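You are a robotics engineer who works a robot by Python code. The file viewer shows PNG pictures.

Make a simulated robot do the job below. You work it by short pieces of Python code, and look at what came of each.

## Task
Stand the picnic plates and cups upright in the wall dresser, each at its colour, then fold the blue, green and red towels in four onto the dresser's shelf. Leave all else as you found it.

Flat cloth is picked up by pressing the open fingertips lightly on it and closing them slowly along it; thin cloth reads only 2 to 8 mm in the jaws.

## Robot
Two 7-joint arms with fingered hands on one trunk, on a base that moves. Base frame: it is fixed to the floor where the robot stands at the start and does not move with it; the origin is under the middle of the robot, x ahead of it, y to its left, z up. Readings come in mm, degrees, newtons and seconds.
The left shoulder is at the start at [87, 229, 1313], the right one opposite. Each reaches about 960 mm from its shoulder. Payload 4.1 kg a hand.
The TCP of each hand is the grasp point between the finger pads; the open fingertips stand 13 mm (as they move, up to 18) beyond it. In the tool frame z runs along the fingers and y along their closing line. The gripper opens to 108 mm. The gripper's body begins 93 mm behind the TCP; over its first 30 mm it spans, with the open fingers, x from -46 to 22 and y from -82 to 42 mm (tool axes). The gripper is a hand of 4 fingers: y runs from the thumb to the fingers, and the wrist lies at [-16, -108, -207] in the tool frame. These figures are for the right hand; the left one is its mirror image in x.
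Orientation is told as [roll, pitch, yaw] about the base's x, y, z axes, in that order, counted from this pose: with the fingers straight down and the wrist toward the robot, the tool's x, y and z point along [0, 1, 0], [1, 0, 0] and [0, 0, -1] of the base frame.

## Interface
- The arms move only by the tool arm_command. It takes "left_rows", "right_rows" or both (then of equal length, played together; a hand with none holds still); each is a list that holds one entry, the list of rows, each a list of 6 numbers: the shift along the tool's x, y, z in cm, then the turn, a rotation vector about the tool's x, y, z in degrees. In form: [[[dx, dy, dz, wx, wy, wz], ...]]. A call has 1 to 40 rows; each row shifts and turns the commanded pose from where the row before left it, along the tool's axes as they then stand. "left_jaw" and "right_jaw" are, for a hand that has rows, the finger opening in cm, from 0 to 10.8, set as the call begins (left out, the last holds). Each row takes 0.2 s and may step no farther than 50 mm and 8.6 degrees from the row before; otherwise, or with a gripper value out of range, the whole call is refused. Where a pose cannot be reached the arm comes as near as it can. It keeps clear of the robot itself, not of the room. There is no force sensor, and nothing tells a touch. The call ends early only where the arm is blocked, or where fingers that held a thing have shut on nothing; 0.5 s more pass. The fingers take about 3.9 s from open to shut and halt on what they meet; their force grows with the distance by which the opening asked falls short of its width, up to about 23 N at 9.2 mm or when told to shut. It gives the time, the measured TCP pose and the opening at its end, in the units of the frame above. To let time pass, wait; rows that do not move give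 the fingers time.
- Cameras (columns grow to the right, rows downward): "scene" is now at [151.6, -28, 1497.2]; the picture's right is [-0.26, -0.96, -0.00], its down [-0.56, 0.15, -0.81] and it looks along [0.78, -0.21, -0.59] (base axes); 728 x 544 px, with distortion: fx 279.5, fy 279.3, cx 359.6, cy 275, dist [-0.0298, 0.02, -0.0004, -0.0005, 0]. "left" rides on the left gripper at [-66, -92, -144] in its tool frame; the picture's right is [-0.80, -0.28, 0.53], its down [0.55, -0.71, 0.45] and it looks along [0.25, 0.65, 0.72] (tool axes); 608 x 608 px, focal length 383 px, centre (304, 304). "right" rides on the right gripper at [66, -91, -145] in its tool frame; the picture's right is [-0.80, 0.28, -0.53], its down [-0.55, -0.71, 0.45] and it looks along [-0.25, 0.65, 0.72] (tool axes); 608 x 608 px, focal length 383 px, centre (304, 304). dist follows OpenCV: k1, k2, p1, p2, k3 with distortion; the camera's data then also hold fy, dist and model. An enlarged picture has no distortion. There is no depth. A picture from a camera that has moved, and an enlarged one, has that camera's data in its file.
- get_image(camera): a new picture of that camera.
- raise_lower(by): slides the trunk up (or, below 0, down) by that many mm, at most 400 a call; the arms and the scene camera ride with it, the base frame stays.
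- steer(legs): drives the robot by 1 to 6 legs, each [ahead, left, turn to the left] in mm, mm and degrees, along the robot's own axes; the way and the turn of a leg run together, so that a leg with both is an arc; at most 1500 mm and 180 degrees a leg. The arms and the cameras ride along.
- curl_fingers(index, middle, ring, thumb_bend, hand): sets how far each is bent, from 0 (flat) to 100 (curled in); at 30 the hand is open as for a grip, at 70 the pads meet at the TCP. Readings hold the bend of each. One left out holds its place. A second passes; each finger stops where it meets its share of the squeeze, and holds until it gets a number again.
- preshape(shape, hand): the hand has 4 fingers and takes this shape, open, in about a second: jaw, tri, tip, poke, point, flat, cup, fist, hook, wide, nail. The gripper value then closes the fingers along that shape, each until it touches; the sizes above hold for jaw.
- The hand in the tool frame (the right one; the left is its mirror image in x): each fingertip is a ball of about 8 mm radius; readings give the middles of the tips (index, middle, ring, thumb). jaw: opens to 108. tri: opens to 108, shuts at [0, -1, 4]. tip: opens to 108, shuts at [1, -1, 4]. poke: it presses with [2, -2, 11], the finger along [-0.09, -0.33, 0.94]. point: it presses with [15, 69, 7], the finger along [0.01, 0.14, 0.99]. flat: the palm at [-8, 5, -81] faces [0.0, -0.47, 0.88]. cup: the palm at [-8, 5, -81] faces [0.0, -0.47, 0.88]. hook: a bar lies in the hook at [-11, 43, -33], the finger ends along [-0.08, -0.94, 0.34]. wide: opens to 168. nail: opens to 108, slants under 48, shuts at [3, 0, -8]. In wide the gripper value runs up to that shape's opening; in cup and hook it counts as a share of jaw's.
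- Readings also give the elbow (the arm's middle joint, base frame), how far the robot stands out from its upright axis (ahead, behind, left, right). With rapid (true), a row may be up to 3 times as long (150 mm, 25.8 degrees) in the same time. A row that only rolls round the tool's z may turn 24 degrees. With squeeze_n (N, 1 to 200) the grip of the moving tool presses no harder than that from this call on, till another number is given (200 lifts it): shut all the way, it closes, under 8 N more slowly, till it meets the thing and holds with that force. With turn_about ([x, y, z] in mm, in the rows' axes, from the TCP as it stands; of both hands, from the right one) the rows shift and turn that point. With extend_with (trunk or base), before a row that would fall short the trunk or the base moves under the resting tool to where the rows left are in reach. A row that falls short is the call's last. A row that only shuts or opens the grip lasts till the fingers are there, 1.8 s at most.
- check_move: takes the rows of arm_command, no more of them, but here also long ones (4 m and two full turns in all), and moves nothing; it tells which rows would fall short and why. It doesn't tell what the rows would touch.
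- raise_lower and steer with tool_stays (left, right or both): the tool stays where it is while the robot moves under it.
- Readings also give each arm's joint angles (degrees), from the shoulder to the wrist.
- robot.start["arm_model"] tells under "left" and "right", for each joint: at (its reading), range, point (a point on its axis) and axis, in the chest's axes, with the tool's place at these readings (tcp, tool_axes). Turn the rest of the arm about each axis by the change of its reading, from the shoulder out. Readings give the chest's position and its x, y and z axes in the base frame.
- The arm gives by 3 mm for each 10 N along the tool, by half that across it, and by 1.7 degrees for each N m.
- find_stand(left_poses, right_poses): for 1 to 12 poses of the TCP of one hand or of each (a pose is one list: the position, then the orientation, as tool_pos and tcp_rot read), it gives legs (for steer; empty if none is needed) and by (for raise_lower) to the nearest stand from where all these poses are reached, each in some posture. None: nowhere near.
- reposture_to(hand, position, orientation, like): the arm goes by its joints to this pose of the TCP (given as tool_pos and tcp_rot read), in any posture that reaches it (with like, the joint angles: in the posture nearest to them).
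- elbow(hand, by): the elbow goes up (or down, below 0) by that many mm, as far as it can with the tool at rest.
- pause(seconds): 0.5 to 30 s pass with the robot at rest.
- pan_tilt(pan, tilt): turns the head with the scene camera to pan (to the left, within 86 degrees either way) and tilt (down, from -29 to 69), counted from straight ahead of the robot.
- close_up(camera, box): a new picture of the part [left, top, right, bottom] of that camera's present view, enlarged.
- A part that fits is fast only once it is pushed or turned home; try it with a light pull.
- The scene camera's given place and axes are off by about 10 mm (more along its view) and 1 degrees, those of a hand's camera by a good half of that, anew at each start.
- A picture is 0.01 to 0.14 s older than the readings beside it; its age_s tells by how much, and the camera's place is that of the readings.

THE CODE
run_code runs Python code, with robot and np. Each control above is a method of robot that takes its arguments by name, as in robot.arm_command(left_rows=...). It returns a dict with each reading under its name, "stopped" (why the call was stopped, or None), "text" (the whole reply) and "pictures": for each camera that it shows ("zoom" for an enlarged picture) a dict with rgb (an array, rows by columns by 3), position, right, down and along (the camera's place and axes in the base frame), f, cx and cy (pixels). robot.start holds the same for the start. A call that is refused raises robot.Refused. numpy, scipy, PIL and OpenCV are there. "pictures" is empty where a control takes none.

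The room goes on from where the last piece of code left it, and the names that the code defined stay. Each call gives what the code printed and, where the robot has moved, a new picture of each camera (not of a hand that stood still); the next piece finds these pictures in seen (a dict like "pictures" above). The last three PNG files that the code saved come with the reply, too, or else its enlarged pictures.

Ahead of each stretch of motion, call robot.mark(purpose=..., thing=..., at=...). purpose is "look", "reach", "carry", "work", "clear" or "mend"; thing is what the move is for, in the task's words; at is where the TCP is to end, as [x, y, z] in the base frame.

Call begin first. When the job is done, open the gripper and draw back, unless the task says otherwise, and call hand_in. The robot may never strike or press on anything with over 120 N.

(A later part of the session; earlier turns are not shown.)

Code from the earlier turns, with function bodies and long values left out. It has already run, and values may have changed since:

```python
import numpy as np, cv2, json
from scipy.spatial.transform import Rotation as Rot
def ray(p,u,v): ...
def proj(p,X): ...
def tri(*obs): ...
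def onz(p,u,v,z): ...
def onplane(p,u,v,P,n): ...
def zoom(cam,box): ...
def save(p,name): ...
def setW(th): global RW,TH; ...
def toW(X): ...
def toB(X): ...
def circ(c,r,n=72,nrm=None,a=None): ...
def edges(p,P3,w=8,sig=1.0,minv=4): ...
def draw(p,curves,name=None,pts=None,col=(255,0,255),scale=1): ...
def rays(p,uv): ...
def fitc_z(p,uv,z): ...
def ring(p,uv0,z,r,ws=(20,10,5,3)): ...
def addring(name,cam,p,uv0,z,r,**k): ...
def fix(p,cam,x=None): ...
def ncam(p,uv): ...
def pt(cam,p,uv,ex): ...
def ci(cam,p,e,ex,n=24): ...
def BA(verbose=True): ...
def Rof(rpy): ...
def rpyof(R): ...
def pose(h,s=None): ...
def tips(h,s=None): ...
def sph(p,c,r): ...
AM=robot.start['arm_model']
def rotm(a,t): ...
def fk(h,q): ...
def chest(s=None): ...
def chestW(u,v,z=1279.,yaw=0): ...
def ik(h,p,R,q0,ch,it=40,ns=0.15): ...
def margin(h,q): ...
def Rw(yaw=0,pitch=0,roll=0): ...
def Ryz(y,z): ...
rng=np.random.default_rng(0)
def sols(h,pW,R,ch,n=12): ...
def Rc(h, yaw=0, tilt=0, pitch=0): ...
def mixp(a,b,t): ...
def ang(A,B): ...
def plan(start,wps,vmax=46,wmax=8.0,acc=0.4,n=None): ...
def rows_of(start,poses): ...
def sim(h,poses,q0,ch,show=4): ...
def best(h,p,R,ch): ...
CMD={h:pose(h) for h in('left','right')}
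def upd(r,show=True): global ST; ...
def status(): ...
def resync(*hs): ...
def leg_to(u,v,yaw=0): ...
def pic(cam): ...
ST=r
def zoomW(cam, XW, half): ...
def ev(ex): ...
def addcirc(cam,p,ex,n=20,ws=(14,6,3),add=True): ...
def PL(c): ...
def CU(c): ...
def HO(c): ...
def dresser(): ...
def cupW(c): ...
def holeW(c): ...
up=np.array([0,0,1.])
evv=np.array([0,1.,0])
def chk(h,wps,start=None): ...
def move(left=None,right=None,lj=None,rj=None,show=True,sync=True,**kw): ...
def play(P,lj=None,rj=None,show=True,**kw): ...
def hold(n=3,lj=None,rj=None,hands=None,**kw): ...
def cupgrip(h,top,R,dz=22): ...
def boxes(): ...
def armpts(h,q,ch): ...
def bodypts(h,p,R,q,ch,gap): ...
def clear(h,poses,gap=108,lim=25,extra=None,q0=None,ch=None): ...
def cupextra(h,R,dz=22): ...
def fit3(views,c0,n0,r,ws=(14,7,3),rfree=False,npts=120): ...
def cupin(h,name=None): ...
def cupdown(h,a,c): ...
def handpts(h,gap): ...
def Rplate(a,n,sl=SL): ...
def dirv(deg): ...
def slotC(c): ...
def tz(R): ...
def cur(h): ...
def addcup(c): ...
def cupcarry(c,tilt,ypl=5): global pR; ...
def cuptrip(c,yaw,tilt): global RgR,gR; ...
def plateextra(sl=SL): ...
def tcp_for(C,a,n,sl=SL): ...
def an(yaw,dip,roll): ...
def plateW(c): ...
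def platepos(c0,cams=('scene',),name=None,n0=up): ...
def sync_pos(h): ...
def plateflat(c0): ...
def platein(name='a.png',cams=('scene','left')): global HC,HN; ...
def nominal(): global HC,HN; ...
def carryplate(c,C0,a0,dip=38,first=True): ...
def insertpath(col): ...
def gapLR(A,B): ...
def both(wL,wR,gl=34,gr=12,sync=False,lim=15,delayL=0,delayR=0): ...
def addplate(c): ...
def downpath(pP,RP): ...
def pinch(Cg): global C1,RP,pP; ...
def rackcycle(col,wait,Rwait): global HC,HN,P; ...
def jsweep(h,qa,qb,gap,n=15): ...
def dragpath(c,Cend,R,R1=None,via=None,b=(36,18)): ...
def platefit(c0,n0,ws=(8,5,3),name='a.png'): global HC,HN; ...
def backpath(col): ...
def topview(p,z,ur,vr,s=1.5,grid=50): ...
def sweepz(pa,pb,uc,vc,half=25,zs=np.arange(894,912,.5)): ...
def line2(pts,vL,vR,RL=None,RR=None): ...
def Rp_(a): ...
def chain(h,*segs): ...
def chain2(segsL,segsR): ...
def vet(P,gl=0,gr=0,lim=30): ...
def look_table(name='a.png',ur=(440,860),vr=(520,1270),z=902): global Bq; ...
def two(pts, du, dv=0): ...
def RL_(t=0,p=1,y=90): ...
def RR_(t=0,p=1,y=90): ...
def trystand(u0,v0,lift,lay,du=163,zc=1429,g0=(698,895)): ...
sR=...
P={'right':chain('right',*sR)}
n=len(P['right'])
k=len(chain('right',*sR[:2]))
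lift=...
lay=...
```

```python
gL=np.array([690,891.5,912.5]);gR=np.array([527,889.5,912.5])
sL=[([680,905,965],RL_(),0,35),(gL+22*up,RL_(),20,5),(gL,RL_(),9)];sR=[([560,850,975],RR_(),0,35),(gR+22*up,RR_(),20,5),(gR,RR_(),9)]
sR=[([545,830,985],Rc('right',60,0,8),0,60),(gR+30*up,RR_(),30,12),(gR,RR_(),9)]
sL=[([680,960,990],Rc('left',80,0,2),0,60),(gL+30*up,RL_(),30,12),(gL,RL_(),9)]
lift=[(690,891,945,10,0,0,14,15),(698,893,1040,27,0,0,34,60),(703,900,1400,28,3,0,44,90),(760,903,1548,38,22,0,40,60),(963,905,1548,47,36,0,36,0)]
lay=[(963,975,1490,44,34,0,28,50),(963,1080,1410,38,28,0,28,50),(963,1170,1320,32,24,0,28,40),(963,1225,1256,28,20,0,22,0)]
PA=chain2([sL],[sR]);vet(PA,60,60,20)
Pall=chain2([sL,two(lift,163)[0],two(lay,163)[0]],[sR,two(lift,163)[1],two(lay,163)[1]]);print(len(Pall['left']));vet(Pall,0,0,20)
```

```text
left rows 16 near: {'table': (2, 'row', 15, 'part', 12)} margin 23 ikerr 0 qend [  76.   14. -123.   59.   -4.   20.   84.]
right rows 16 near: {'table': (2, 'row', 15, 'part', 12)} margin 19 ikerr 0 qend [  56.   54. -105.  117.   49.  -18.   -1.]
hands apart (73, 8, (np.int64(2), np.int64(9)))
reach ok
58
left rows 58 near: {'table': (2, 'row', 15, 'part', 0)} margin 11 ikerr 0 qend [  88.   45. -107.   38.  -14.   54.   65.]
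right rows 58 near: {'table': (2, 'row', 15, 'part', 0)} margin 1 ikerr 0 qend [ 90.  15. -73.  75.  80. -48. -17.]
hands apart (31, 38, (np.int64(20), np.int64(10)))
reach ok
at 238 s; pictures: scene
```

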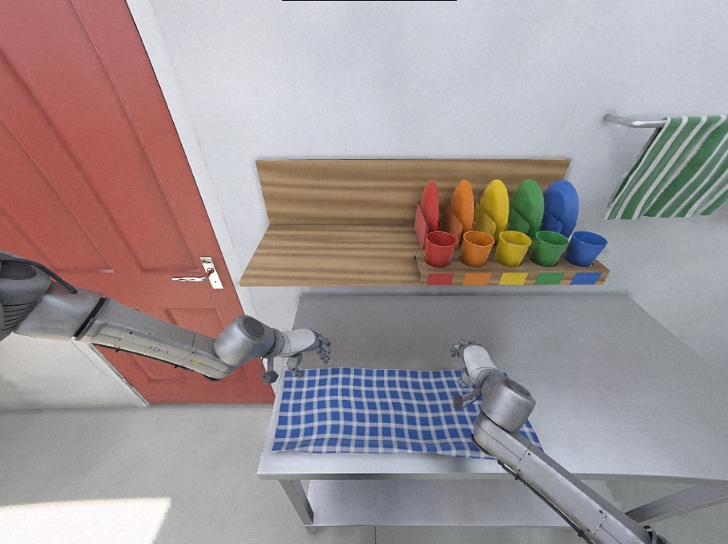

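```python
def swivel(h,pW,R,gap=60,n=40,names=None):
    ch=chest();seen_=[];m=AM[h]
    for i in range(n):
        q0=np.r_[rng.uniform([20,0,-145,40],[130,70,-10,110]),rng.uniform([-60,-90,-120],[140,60,120])]
        q,e,P=ik(h,toB(pW),R,q0,ch,30,0)
        if e>1 or any(abs(q-s).max()<14 for s in seen_): continue
        seen_.append(q)
    for q in sorted(seen_,key=lambda q:q[2]):
        X,rr=bodypts(h,toB(pW),R,q,ch,gap);o={}
        for nm,(lo,hi) in boxes().items():
            if nm=='table': continue
            d=np.linalg.norm(np.maximum(np.maximum(np.array(lo)-X,X-hi),0),axis=1)-rr
            if d.min()<50: o[nm]=(round(d.min()),int(d.argmin()))
        print(q.round(),o)
swivel('left',gL+25*up,RL_())
_=sim('left',PA['left'],ST['left_joint angles'],chest(),2)
```

```text
[  95.    4. -146.   77.   79.   21.   26.] {'shelf': (30, 19)}
[  89.   11. -137.   75.   54.   14.   41.] {'shelf': (30, 19)}
[  85.   13. -133.   72.   34.   14.   56.] {'shelf': (30, 19)}
[  82.   15. -129.   68.   15.   16.   71.] {'shelf': (30, 19)}
[  79.   16. -124.   65.   -1.   18.   84.] {'shelf': (30, 19)}
[  89.   10. -121.   68.  163.  -15.  -70.] {'shelf': (30, 19)}
[  75.   17. -116.   60.  -22.   23.   98.] {'shelf': (30, 19)}
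[  84.   14. -114.   75.  129.  -14.  -44.] {'shelf': (30, 19)}
[  74.   19. -101.   78.   98.  -23.  -25.] {'shelf': (30, 19)}
[ 57.  18. -74.  78.  77. -45. -28.] {'shelf': (30, 19)}
[ 34.  -6. -26.  73.  41. -79. -51.] {'shelf': (30, 19)}
0 [ 673. 1121. 1009.] [  75.   55. -118.  106.  -11.  -16.  100.] e 0 m 29 elb [ 500. 1471. 1415.] wr [ 607. 1230. 1206.]
2 [ 674. 1086. 1005.] [  76.   50. -118.  103.   -6.  -13.   93.] e 0 m 29 elb [ 518. 1444. 1410.] wr [ 621. 1199. 1203.]
4 [ 677. 1027.  998.] [  80.   42. -120.   97.   -1.   -6.   87.] e 0 m 27 elb [ 547. 1389. 1410.] wr [ 646. 1144. 1198.]
6 [680. 972. 988.] [  83.   32. -122.   89.    2.    2.   83.] e 0 m 25 elb [ 567. 1327. 1406.] wr [ 671. 1089. 1190.]
8 [684. 930. 969.] [  83.   24. -124.   79.    4.    9.   81.] e 0 m 23 elb [ 573. 1277. 1391.] wr [ 689. 1045. 1173.]
10 [689. 898. 947.] [  81.   17. -126.   69.    4.   15.   80.] e 0 m 21 elb [ 571. 1235. 1367.] wr [ 703. 1011. 1152.]
12 [690. 892. 929.] [  79.   15. -125.   64.    3.   18.   80.] e 0 m 22 elb [ 566. 1225. 1348.] wr [ 706. 1003. 1134.]
14 [690. 892. 917.] [  77.   14. -125.   61.    1.   19.   81.] e 0 m 22 elb [ 562. 1224. 1335.] wr [ 706. 1003. 1122.]
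15 [690. 892. 912.] [  76.   14. -124.   60.   -0.   19.   81.] e 0 m 23 elb [ 561. 1223. 1329.] wr [ 706. 1003. 1118.]
at 238 s; pictures: none, as the robot has not moved
```

```python
robot.mark(purpose='reach',thing='blue towel',at=toB(gL).tolist())
play(PA,lj=62,rj=62)
print(toW(tips('left')),toW(tips('right')))
```

```text
rows 16
t 241.2 base [ 103.  1003.9] -0.2 chest z 1429.4 out [650.0, 290.0, 310.0, 570.0]
  left [689.3 890.2 914.4] err [-0.7 -1.3  1.9] 0.3 gap 61.6 q [76, 15, -121, 60, -9, 19, 87] elb [ 559. 1230. 1326.]
  right [527.3 888.4 914.1] err [ 0.3 -1.1  1.6] 0.2 gap 60.8 q [57, 54, -107, 117, 44, -17, 4] elb [ 455.  515. 1324.]
[[680.3 850.6 911.3]
 [699.2 851.4 910.8]
 [716.3 851.4 914.5]
 [693.3 929.3 910.2]] [[518.4 926.4 910.6]
 [536.5 927.  911.1]
 [555.7 928.1 913.7]
 [530.8 849.8 910.5]]
at 241 s; pictures: scene, right, left
```

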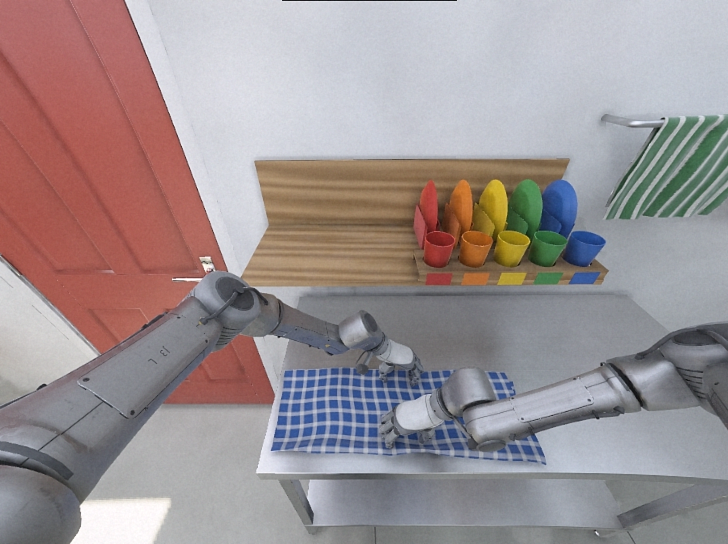

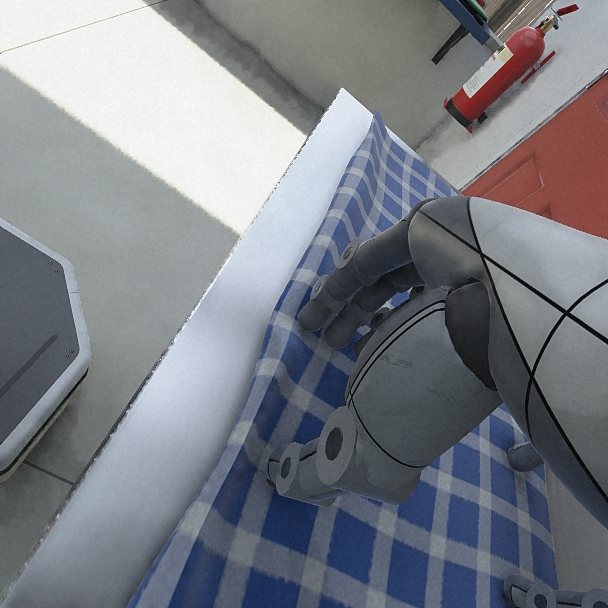

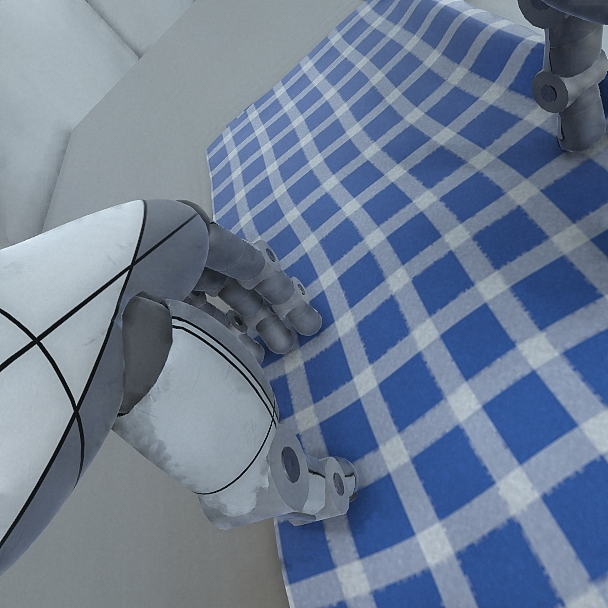

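```python
q=fix(pic('right'),'right');print('base corner',[toW(onz(q,92,358,z)) for z in(150,250,350)])
robot.mark(purpose='work',thing='blue towel',at=toB(gL).tolist())
gL[2]=911.7;gR[2]=911.5
play({'left':[(toB(gL),RL_())]*12,'right':[(toB(gR),RR_())]*12},lj=0,rj=0,squeeze_n=23)
print(ST['left_fingertips'],ST['right_fingertips'])
look_table();save(zoom('left',[200,220,440,460]),'b.png')
```

```text
base corner [array([ 357.7, 1144.7,  150. ]), array([ 369.2, 1105.7,  250. ]), array([ 380.6, 1066.7,  350. ])]
rows 12
t 244.1 base [ 103.  1003.9] -0.2 chest z 1429.2 out [650.0, 290.0, 310.0, 570.0]
  left [689.2 888.9 915.2] err [-0.8 -2.6  3.5] 0.2 gap 0.0 q [76, 15, -121, 60, -9, 19, 87] elb [ 559. 1229. 1326.]
  right [528.2 889.  915.3] err [ 1.2 -0.5  3.8] 0.5 gap 0.0 q [57, 54, -107, 117, 44, -17, 4] elb [ 455.  516. 1325.]
[[-9.6, 3.0, 3.9], [9.8, 3.9, 4.4], [27.9, 0.3, 0.3], [0.3, -16.1, 4.1]] [[10.9, -0.3, 3.9], [-9.7, 2.1, 4.3], [-27.0, 0.3, 1.0], [0.0, -17.0, 2.8]]
at 245 s; pictures: scene, right, left, a.png, b.png
```

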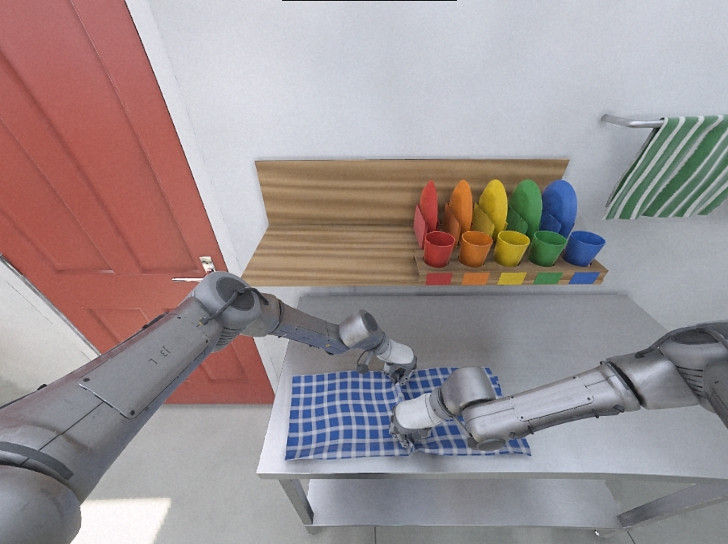

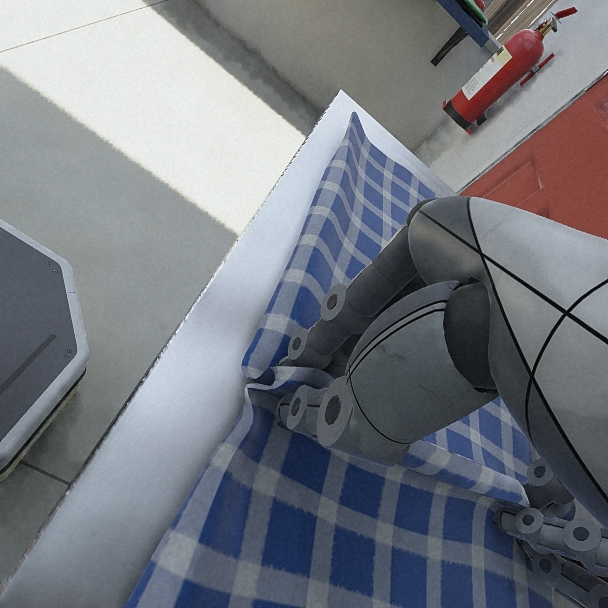

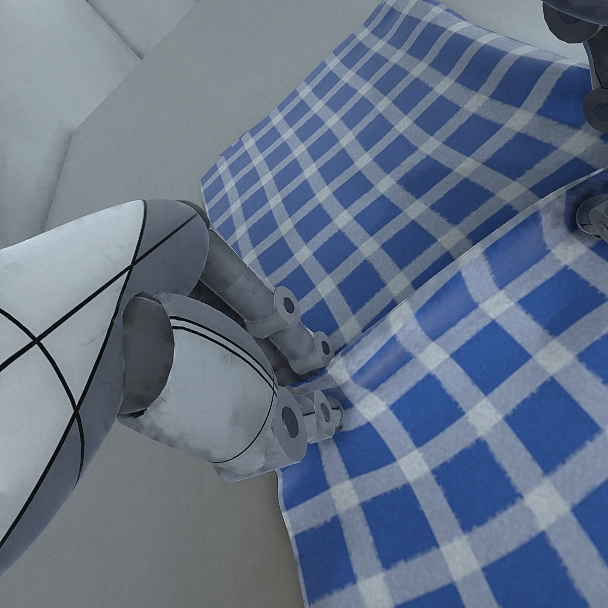

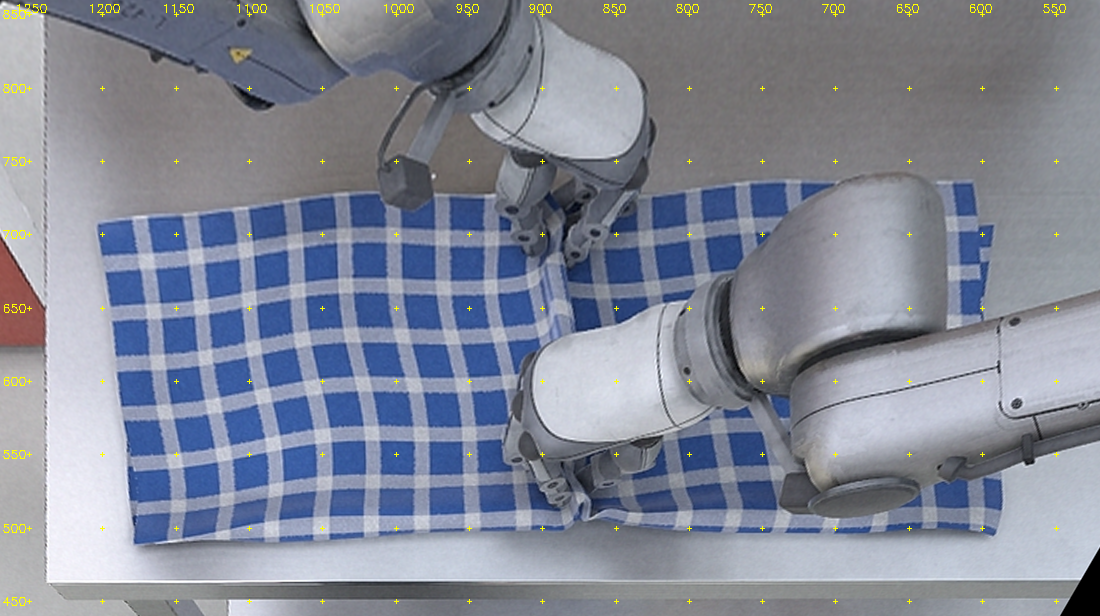

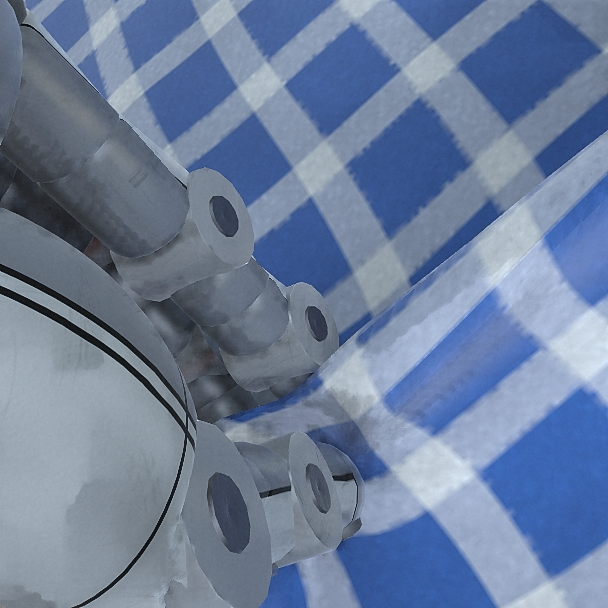

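```python
lift=[(690,884,945,10,0,0,14,15),(696,895,1040,27,0,0,30,60),(700,905,1400,28,3,0,40,90),(735,910,1548,36,20,0,36,0)]
def two(pts,du,dv=0):
    wl=[([u,v+dv/2,z],RL_(tl,1+ln),s,b) for u,v,z,tl,tr,ln,s,b in pts];wr=[([u-du,v-dv/2,z],RR_(tr,1-ln),s,b) for u,v,z,tl,tr,ln,s,b in pts];return wl,wr
lift[0]=(690,890,945,10,0,0,14,15)
wl,wr=two(lift,162,-13);wl[0]=([690,890,945],)+wl[0][1:];wr[0]=([528,890,945],)+wr[0][1:]
P=chain2([wl],[wr]);assert vet(P,0,0,25)
robot.mark(purpose='carry',thing='blue towel',at=toB([963,1225,1256]).tolist())
play(P);print(ST['left_fingertips'],ST['right_fingertips'])
```

```text
left rows 21 near: {'table': (7, 'row', 0, 'part', 0)} margin 12 ikerr 0 qend [ 148.   39. -135.   91.    6.   22.   93.]
right rows 21 near: {'table': (10, 'row', 0, 'part', 0)} margin 1 ikerr 0 qend [114.  76. -63. 126. 123. -60. -13.]
hands apart (19, 16, (np.int64(20), np.int64(11)))
reach ok
rows 21
t 249.4 base [ 103.  1003.9] -0.2 chest z 1428.8 out [670.0, 290.0, 330.0, 570.0]
  left [ 734.3  901.7 1548.2] err [-0.7 -1.8  0.2] 0.3 gap 0.0 q [147, 40, -133, 91, 2, 22, 97] elb [ 398. 1263. 1785.]
  right [ 573.6  914.1 1547.8] err [ 0.6 -2.4 -0.2] 0.3 gap 0.0 q [129, 78, -80, 126, 130, -53, -19] elb [ 350.  509. 1689.]
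[[-9.3, 2.9, 4.5], [8.7, 6.0, 5.1], [27.9, 0.3, 0.3], [-0.8, -12.0, 2.6]] [[10.7, 2.7, 4.2], [-10.1, 3.8, 6.2], [-28.4, 2.1, 0.7], [-0.4, -13.2, 3.7]]
at 249 s; pictures: scene, right, left
```

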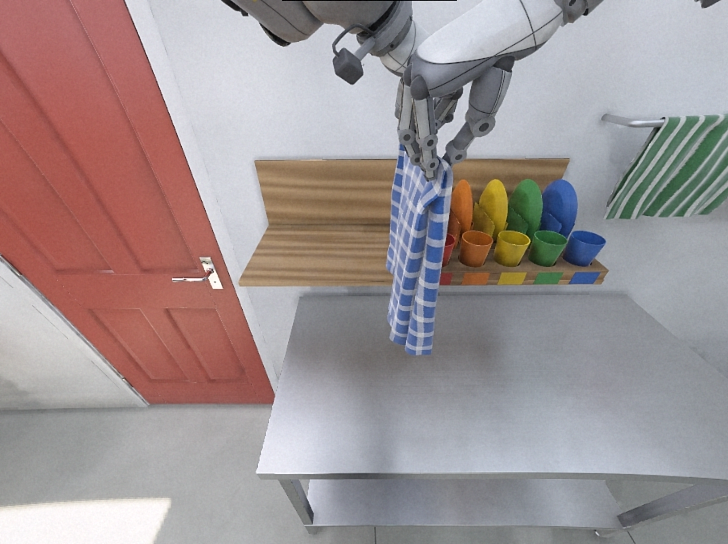

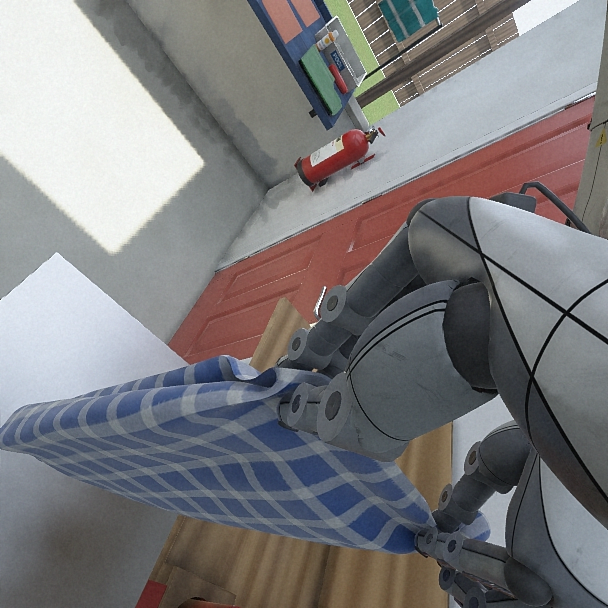

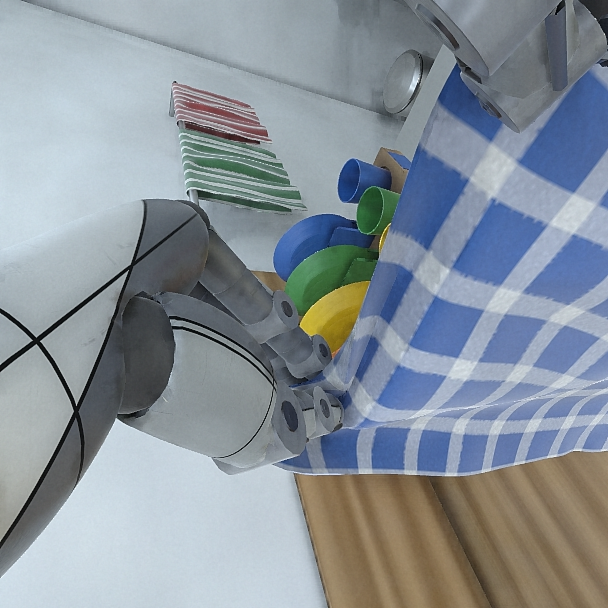

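```python
zt1=zoom('scene',[270,135,580,367]);save(zt1,'a.png');pr=pic('right');pl=pic('left')
save(zoom('right',[0,300,300,600]),'b.png')
```

```text
at 251 s; pictures: a.png, b.png
```

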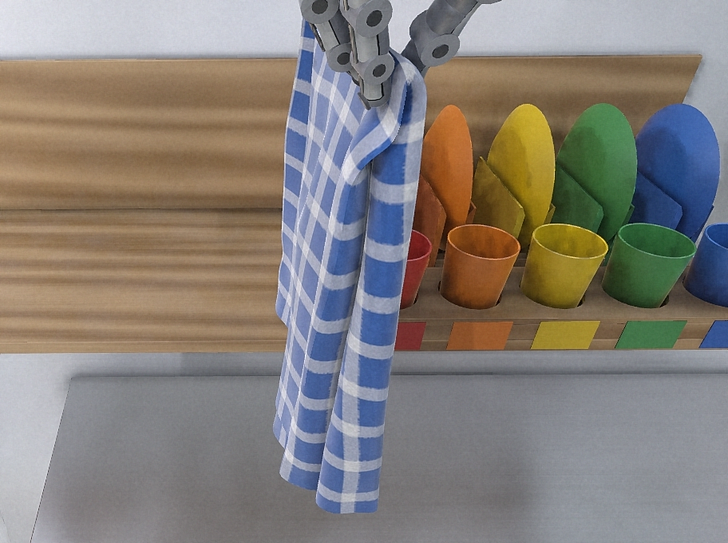

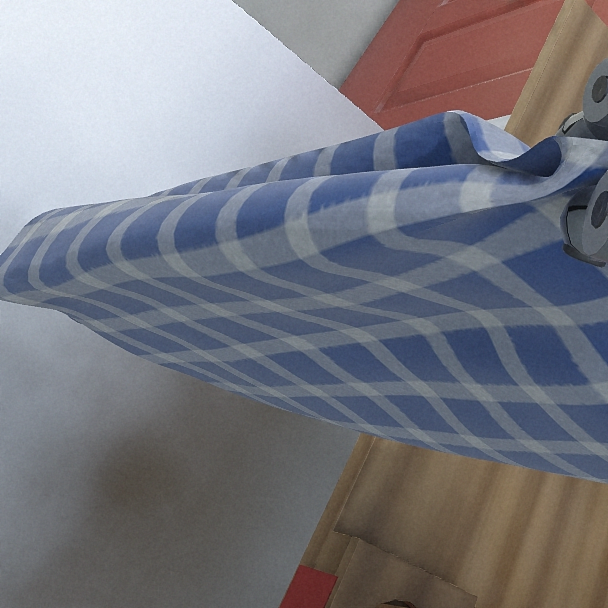

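```python
q=fix(zt1,'scene');qr=fix(pr,'right');ql=fix(pl,'left')
X,e=tri((q,368,513),(qr,0,441));print('near bottom',toW(X),e)
for z in(1235,1250):
    print(z,[toW(onz(q,*uv,z))[:2] for uv in[(345,513),(283,478),(274,436),(287,326),(276,312)]])
for uv in[(275,465),(330,475),(450,475),(600,450)]:
    o,d=ray(ql,*uv)
    # distance along the ray at which it projects on the left outline in the scene picture
    print(uv,[(toW(o+d*t).round().tolist(),proj(q,o+d*t)[0].round().tolist()) for t in(200,230,260,300)])
```

```text
near bottom [ 547.2  880.4 1230.9] [1.5, 1.5]
1235 [array([543.2, 897.8]), array([576.3, 941.7]), array([620.9, 945.5]), array([772.5, 920.6]), array([796.7, 930.1])]
1250 [array([532.4, 901.4]), array([564.3, 943.6]), array([607.2, 947.3]), array([753.3, 923.3]), array([776.6, 932.5])]
(275, 465) [([771.0, 918.0, 1559.0], [320.0, -27.0]), ([797.0, 907.0, 1549.0], [328.0, -18.0]), ([824.0, 896.0, 1538.0], [336.0, -10.0]), ([858.0, 882.0, 1525.0], [344.0, -1.0])]
(330, 475) [([765.0, 929.0, 1536.0], [303.0, 11.0]), ([790.0, 920.0, 1522.0], [310.0, 22.0]), ([815.0, 911.0, 1508.0], [316.0, 33.0]), ([848.0, 899.0, 1490.0], [322.0, 45.0])]
(450, 475) [([738.0, 947.0, 1492.0], [278.0, 83.0]), ([759.0, 941.0, 1471.0], [283.0, 101.0]), ([780.0, 934.0, 1451.0], [287.0, 117.0]), ([808.0, 926.0, 1424.0], [291.0, 135.0])]
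(600, 450) [([695.0, 961.0, 1455.0], [260.0, 154.0]), ([709.0, 957.0, 1429.0], [263.0, 178.0]), ([724.0, 953.0, 1403.0], [266.0, 200.0]), ([743.0, 947.0, 1369.0], [269.0, 226.0])]
at 251 s; pictures: none, as the robot has not moved
```

```python
sync_pos('left');sync_pos('right')
UF=974
over=[(790,912,1564,40,28,0,30,40),(UF,915,1562,47,37,0,32,0)]
lay=[(UF,935,1545,46,36,0,22,15),(UF,1000,1503,43,33,3,28,50),(UF,1100,1428,38,29,6,28,50),(UF,1190,1333,32,24,10,28,40),(UF,1240,1254,27,20,14,22,0)]
a,b=two(over,162,-13),two(lay,162,-13)
P=chain2([a[0],a[1][:0]+b[0]],[a[1],b[1]]);print(len(P['left']));ok=vet(P,0,0,40)
tip=two([(UF,1285,1254,27,20,14,10,0)],162,-13)
P2=chain2([a[0],b[0],tip[0]],[a[1],b[1],tip[1]]);vet(P2,56,56,40)
```

```text
29
left rows 29 near: {'shelf': (20, 'row', 28, 'part', 0)} margin 1 ikerr 88 qend [  85.   32. -146.   13.   50.   78.   48.]
right rows 29 near: {'shelf': (17, 'row', 28, 'part', 0)} margin 19 ikerr 0 qend [ 99.   3. -78.  56.  86. -58. -20.]
hands apart (18, 8, (np.int64(20), np.int64(10)))
left hand would fall short: row 28, 29 (row 28: joint 3 at its end (1 is at the shoulder); short by 9.0 mm and 1.0 degrees; no clear posture reaches the last pose from here; it does with the base 100.0 mm ahead and 0.0 to the left; it does with the tool turned by [9.0, -25.0, 15.0] degrees about the base axes; with extend_with the robot looks for a place from which the rows are in reach)
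left fingertips at the last pose, as now bent (base frame): [[1316.0, 849.0, 1247.0], [1329.0, 842.0, 1255.0], [1347.0, 843.0, 1267.0], [1328.0, 860.0, 1249.0]]
right fingertips at the last pose, as now bent (base frame): [[1166.0, 921.0, 1247.0], [1184.0, 915.0, 1252.0], [1199.0, 910.0, 1263.0], [1168.0, 904.0, 1254.0]]
left rows 34 near: {'shelf': (17, 'row', 31, 'part', 12), 'brL': (37, 'row', 30, 'part', 12)} margin 1 ikerr 169 qend [  78.   30. -146.    3.   53.   87.   52.]
right rows 34 near: {'shelf': (11, 'row', 28, 'part', 0)} margin 14 ikerr 0 qend [101.  -9. -73.  35.  87. -60. -29.]
hands apart (5, 32, (np.int64(22), np.int64(11)))
left hand would fall short: row 28, 29, 31, 33 (row 28: joint 3 at its end (1 is at the shoulder); short by 9.0 mm and 1.0 degrees; no clear posture reaches the last pose from here; it does with the base 100.0 mm ahead and 0.0 to the left; it does with the tool turned by [9.0, -25.0, 15.0] degrees about the base axes; with extend_with the robot looks for a place from which the rows are in reach)
right hand would fall short: row 33 (row 33: the arm would meet the robot's body; short by 7.0 mm and 0.0 degrees; no clear posture reaches the last pose from here; it does with the base 100.0 mm ahead and 0.0 to the left; it does with the tool turned by [5.0, -13.0, 6.0] degrees about the base axes; with extend_with the robot looks for a place from which the rows are in reach)
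left fingertips at the last pose, as now bent (base frame): [[1330.0, 892.0, 1247.0], [1343.0, 884.0, 1256.0], [1362.0, 885.0, 1267.0], [1342.0, 903.0, 1249.0]]
right fingertips at the last pose, as now bent (base frame): [[1180.0, 964.0, 1247.0], [1199.0, 958.0, 1252.0], [1213.0, 953.0, 1263.0], [1183.0, 946.0, 1254.0]]
at 251 s; pictures: scene
```

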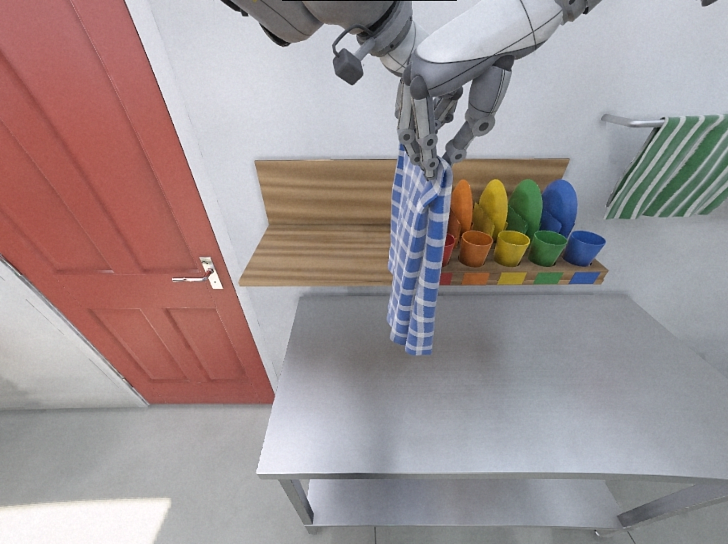

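```python
def trial(du_,dv_,segs,sp=162,dv=-13,gl=0):
    x,y,_=ST['robot x, y, heading'];sh=toB([du_,dv_,0]);c_,C_=chest();ch=(c_+sh,C_);L={}
    for i,h in enumerate(('left','right')):
        st=(CMD[h][0]+sh,CMD[h][1]);Pp=[]
        for s,n in segs: Pp+=plan(st,two(s,sp,dv)[i],n=n);st=Pp[-1]
        L[h]=clear(h,Pp,gl,15,ch=ch)
    gapLR(L['left'],L['right'])
    # the robot's own check, with the goal shifted instead of the base
    Pq={}
    for i,h in enumerate(('left','right')):
        st=CMD[h];Pp=[]
        for s,n in segs: Pp+=plan(st,[(np.array(w[0])-[du_,dv_,0],)+w[1:] for w in two(s,sp,dv)[i]],n=n);st=Pp[-1]
        Pq[h]=Pp
    k=int(np.ceil(len(Pq['left'])/40));print(robot.check_move(**{h+'_rows':[rows_of(CMD[h],Pq[h][::-1][::k][::-1])] for h in Pq})['text'].split('left fingertips')[0][:400])
over=[(840,915,1562,38,26,0,30,40),(UF,918,1562,42,32,0,32,0)]
lay=[(UF,938,1545,41,31,0,22,15),(UF,1002,1503,38,28,2,28,50),(UF,1100,1428,35,26,4,28,50),(UF,1190,1333,31,23,7,28,40),(UF,1240,1254,28,20,10,22,0)]
tipo=[(UF,1283,1254,28,20,10,10,0)]
for d in((65,0),(65,30),(65,55)): print(d);trial(*d,[(over,10),(lay,20),(tipo,6)])
```

```text
(65, 0)
left rows 36 near: {} margin 14 ikerr 0 qend [ 78.  56. -90.  49. -19.  58.  60.]
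right rows 36 near: {} margin 19 ikerr 0 qend [ 98.   4. -78.  70.  78. -55.  -5.]
hands apart (21, 9, (np.int64(20), np.int64(10)))
every row is in reach

(65, 30)
left rows 36 near: {} margin 14 ikerr 0 qend [ 79.  56. -90.  52. -20.  55.  62.]
right rows 36 near: {} margin 19 ikerr 0 qend [ 97.  10. -79.  77.  77. -55.  -3.]
hands apart (21, 9, (np.int64(20), np.int64(10)))
every row is in reach

(65, 55)
left rows 36 near: {} margin 14 ikerr 0 qend [ 79.  55. -90.  54. -20.  52.  64.]
right rows 36 near: {} margin 19 ikerr 0 qend [ 96.  13. -79.  82.  76. -55.  -2.]
hands apart (21, 9, (np.int64(20), np.int64(10)))
every row is in reach
at 251 s; pictures: scene
```

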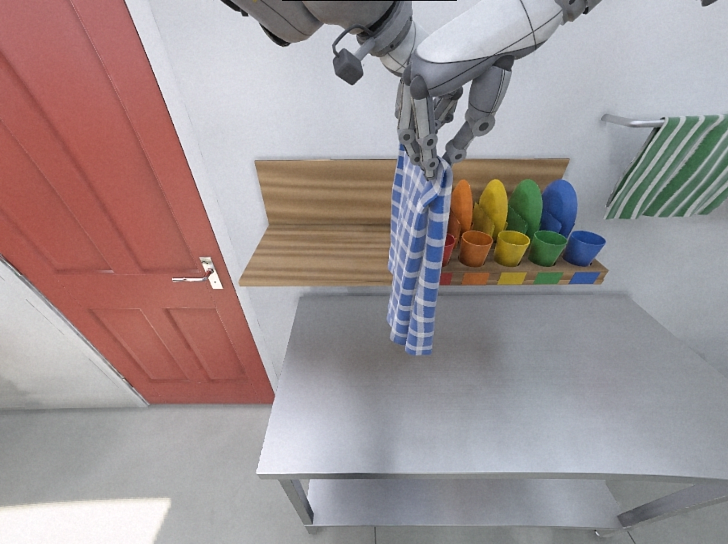

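```python
def drive(u,v,yaw=0):
    before={h:(pose(h),CMD[h]) for h in CMD}
    upd(robot.steer(legs=[leg_to(u,v,yaw)]),False);resync();status()
robot.mark(purpose='carry',thing='blue towel',at=toB([UF,1240,1254]).tolist())
drive(163,1014)
a=two(over,162,-13);b=two(lay,162,-13);tip=two(tipo,162,-13)
assert vet(chain2([a[0],b[0],tip[0]],[a[1],b[1],tip[1]]),0,0,15)
play(chain2([a[0]],[a[1]]))
```

```text
t 252.5 base [ 163.1 1015.3] 0.1 chest z 1428.7 out [670.0, 290.0, 330.0, 570.0]
  left [ 801.7  916.9 1545.1] err [0. 0. 0.] 0.0 gap 0.0 q [147, 40, -133, 91, 2, 22, 97] elb [ 457. 1276. 1785.]
  right [ 641.2  928.8 1546. ] err [0. 0. 0.] 0.0 gap 0.0 q [129, 78, -80, 126, 130, -54, -19] elb [ 413.  521. 1689.]
left rows 32 near: {} margin 14 ikerr 0 qend [ 79.  56. -92.  51. -17.  56.  60.]
right rows 32 near: {} margin 19 ikerr 0 qend [ 98.   7. -80.  73.  78. -54.  -3.]
hands apart (21, 7, (np.int64(20), np.int64(10)))
reach ok
rows 8
t 255.0 base [ 162.5 1015.3] 0.1 chest z 1429.4 out [840.0, 290.0, 300.0, 530.0]
  left [ 966.5  909.9 1566.6] err [-7.5 -1.6  4.6] 0.2 gap 0.0 q [128, 27, -128, 48, -1, 39, 89] elb [ 562. 1219. 1685.]
  right [ 805.5  922.5 1564.1] err [-6.5 -2.   2.1] 0.2 gap 0.0 q [120, 68, -83, 105, 119, -51, -35] elb [ 479.  562. 1675.]
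at 255 s; pictures: scene, right, left
```

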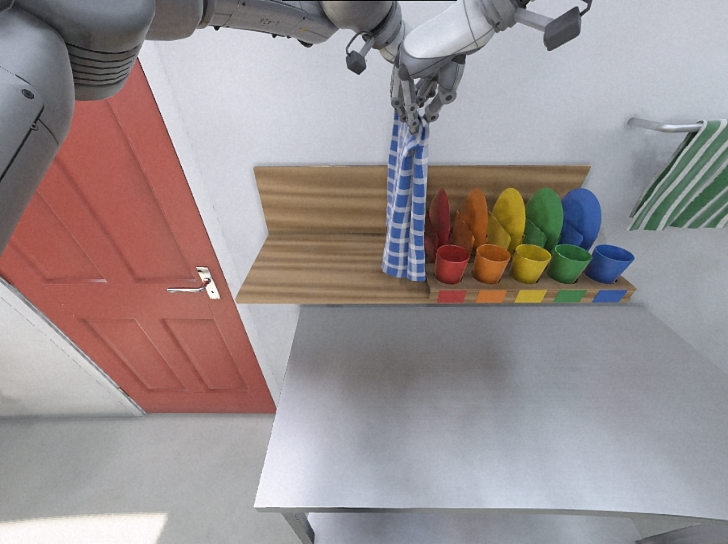

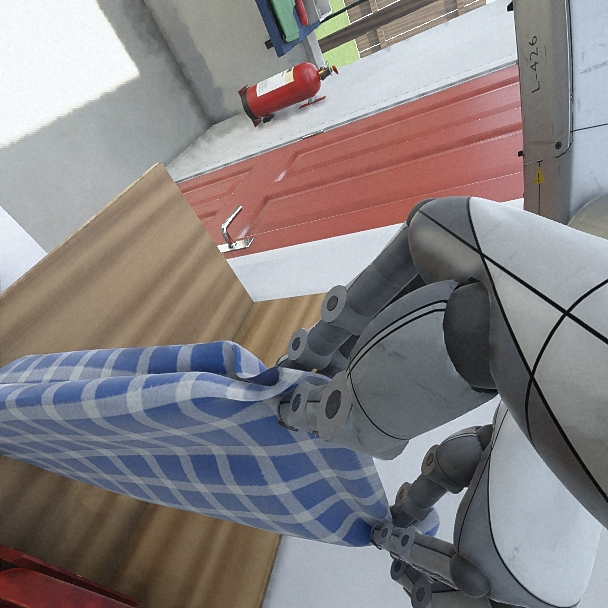

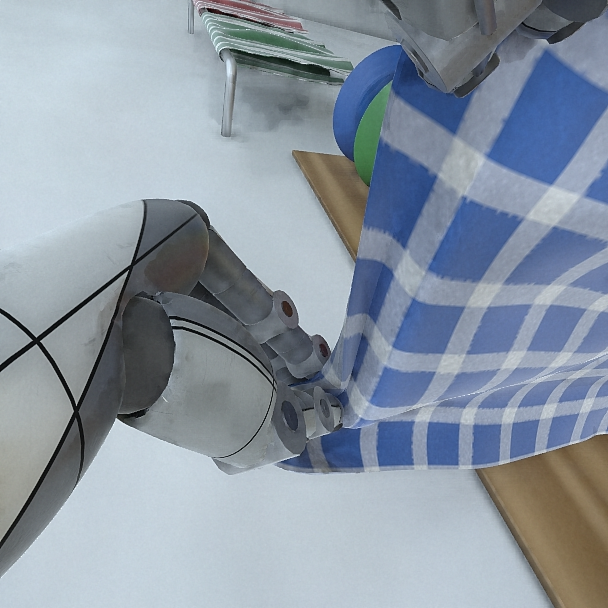

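```python
resync();b=two(lay,162,-13)
P=chain2([b[0]],[b[1]]);assert vet(P,0,0,15)
play(P)
def look_shelf(name='a.png',z=1225):
    look_table(name,(730,1080),(830,1330),z)
look_shelf();save(zoomW('scene',[900,1090,1230],260),'b.png')
```

```text
left rows 19 near: {} margin 20 ikerr 0 qend [ 82.  54. -97.  54. -14.  51.  61.]
right rows 19 near: {} margin 37 ikerr 0 qend [100.  14. -86.  81.  81. -49.  -1.]
hands apart (21, 1, (np.int64(20), np.int64(10)))
reach ok
rows 19
t 261.3 base [ 162.5 1015.3] 0.1 chest z 1428.9 out [850.0, 290.0, 520.0, 310.0]
  left [ 975.1 1235.5 1252.5] err [ 1.1  2.  -1.5] 0.6 gap 0.0 q [89, 55, -112, 60, 1, 47, 53] elb [ 573. 1456. 1496.]
  right [ 814.8 1248.4 1253.7] err [ 2.8  1.9 -0.3] 0.4 gap 0.0 q [113, 14, -102, 82, 94, -34, 1] elb [ 605.  876. 1578.]
at 261 s; pictures: scene, right, left, a.png, b.png
```

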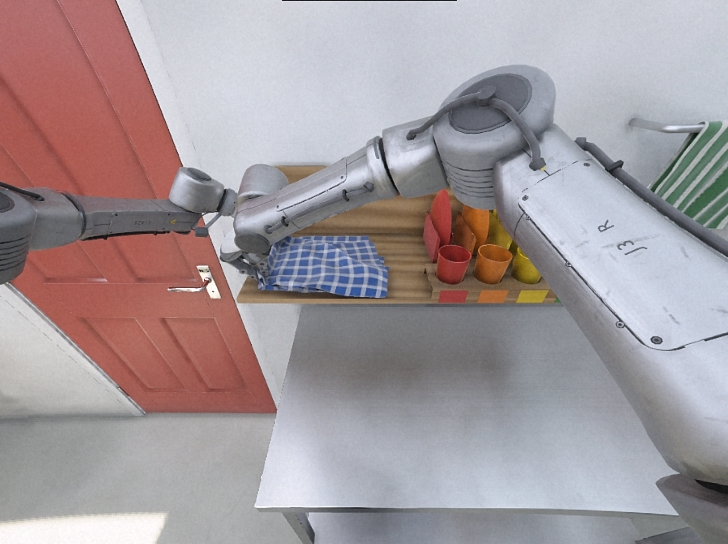

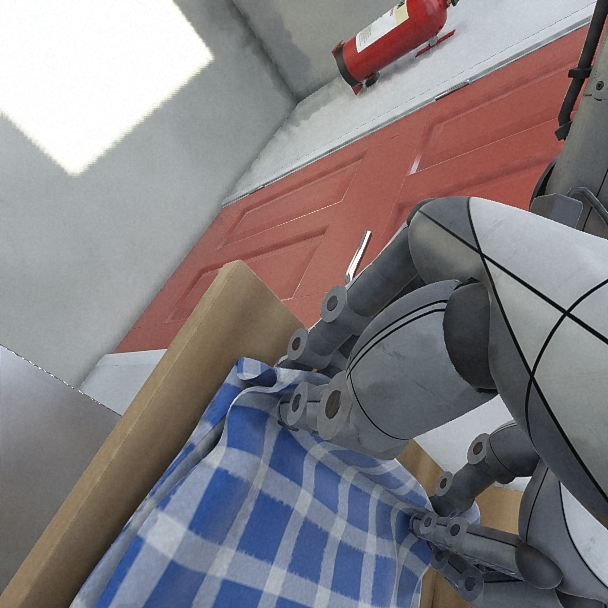

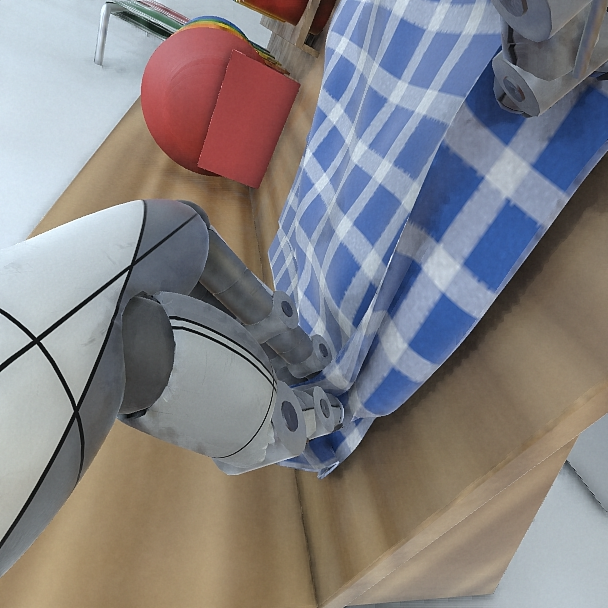

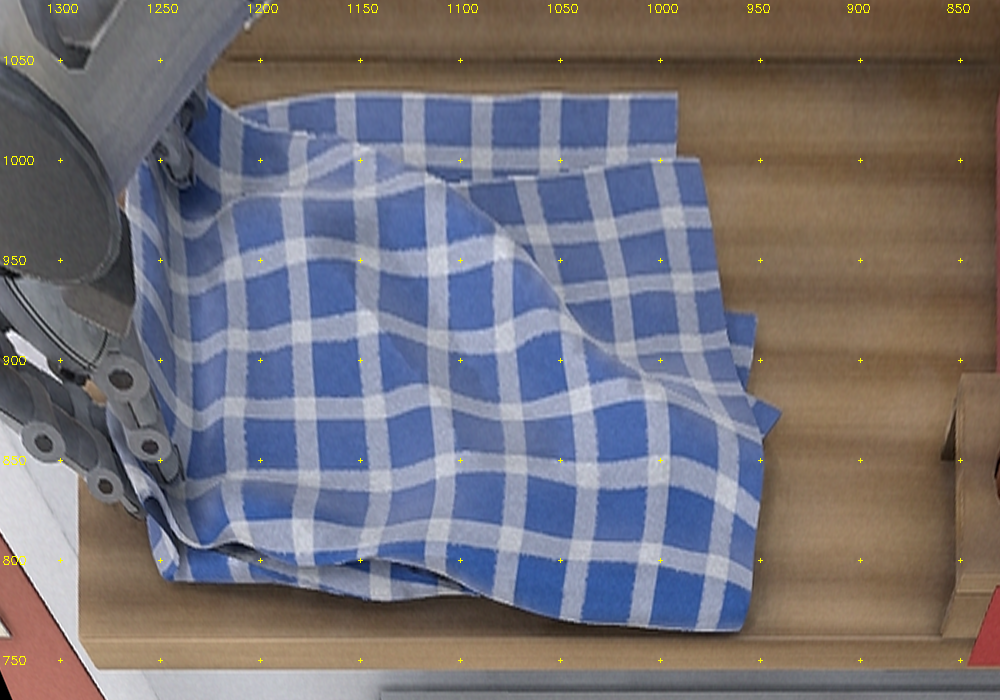

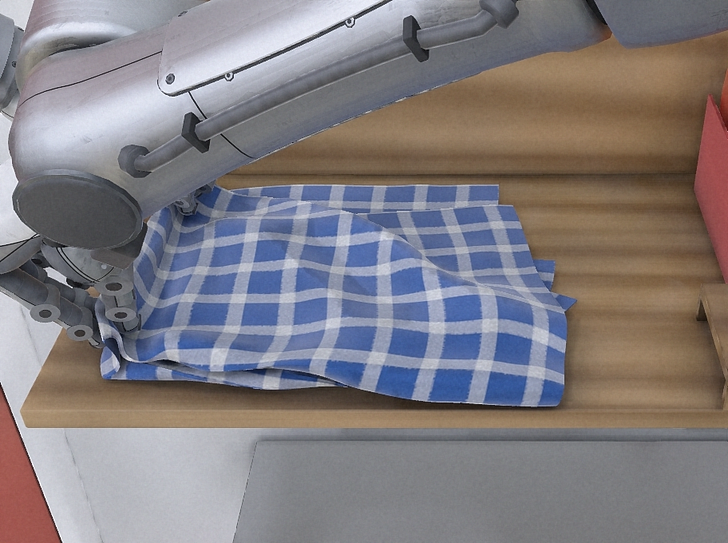

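```python
save(zoomW('scene',[900,1000,1230],110),'a.png');save(zoom('left',[250,370,400,520]),'b.png');save(zoom('right',[330,440,500,608]),'c.png')
```

```text
at 261 s; pictures: a.png, b.png, c.png
```

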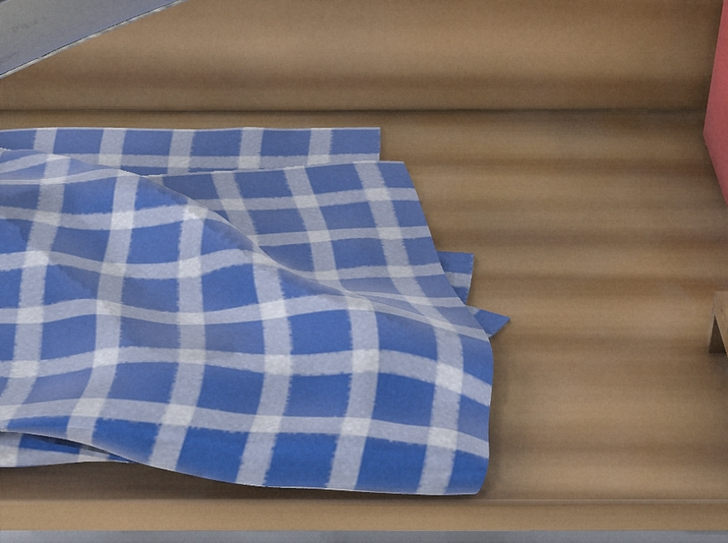

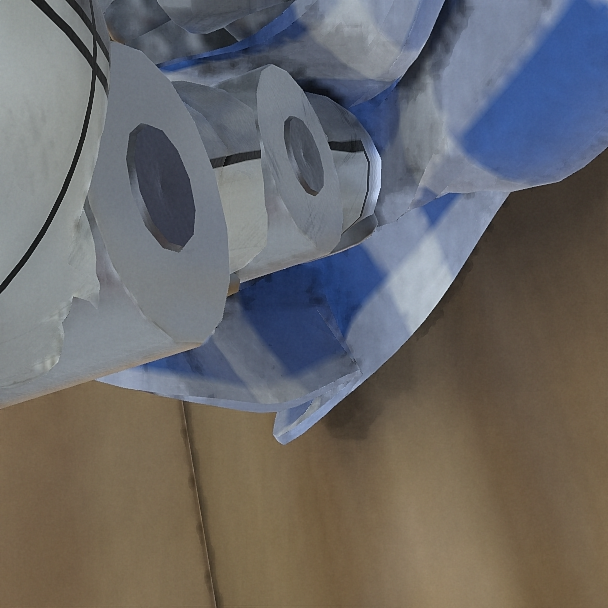

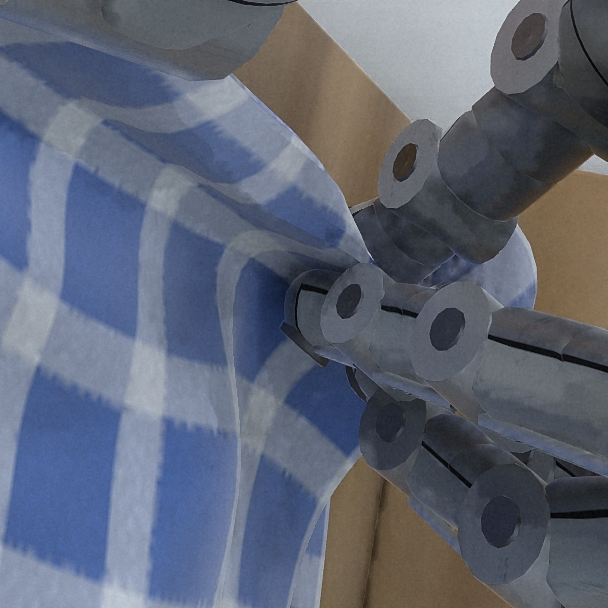

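```python
sync_pos('left');sync_pos('right');UF=928
upw=[(972,1200,1330,30,22,6,30,40),(965,1090,1450,33,25,3,36,60),(950,960,1545,35,26,0,36,40),(UF,920,1560,34,25,0,24,0)]
lay=[(UF,938,1543,33,24,0,20,15),(UF,1002,1503,30,22,2,28,50),(UF,1100,1428,26,18,4,28,50),(UF,1190,1333,20,14,7,28,40),(UF,1236,1256,16,10,10,22,0)]
tipo=[(UF,1283,1256,16,10,10,10,0)]
a=two(upw,162,-13);b=two(lay,162,-13);tip=two(tipo,162,-13)
assert vet(chain2([a[0],b[0],tip[0]],[a[1],b[1],tip[1]]),0,0,15)
robot.mark(purpose='mend',thing='blue towel',at=toB([UF,1236,1256]).tolist())
play(chain2([a[0]],[a[1]]))
save(zoomW('scene',[850,920,1400],260),'a.png')
```

```text
left rows 40 near: {} margin 34 ikerr 0 qend [ 78.  57. -88.  52. -25.  65.  74.]
right rows 40 near: {} margin 31 ikerr 0 qend [ 97.   8. -75.  75.  87. -59.  -4.]
hands apart (24, 13, (np.int64(20), np.int64(11)))
reach ok
rows 16
t 265.0 base [ 162.5 1015.3] 0.1 chest z 1429.2 out [800.0, 290.0, 300.0, 530.0]
  left [ 927.2  910.5 1561.5] err [-0.8 -3.   1.5] 0.5 gap 0.0 q [130, 29, -127, 52, -2, 44, 96] elb [ 550. 1227. 1701.]
  right [ 763.7  924.5 1560.7] err [-2.3 -2.   0.7] 0.3 gap 0.0 q [121, 69, -81, 107, 124, -55, -32] elb [ 471.  557. 1678.]
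at 265 s; pictures: scene, right, left, a.png
```

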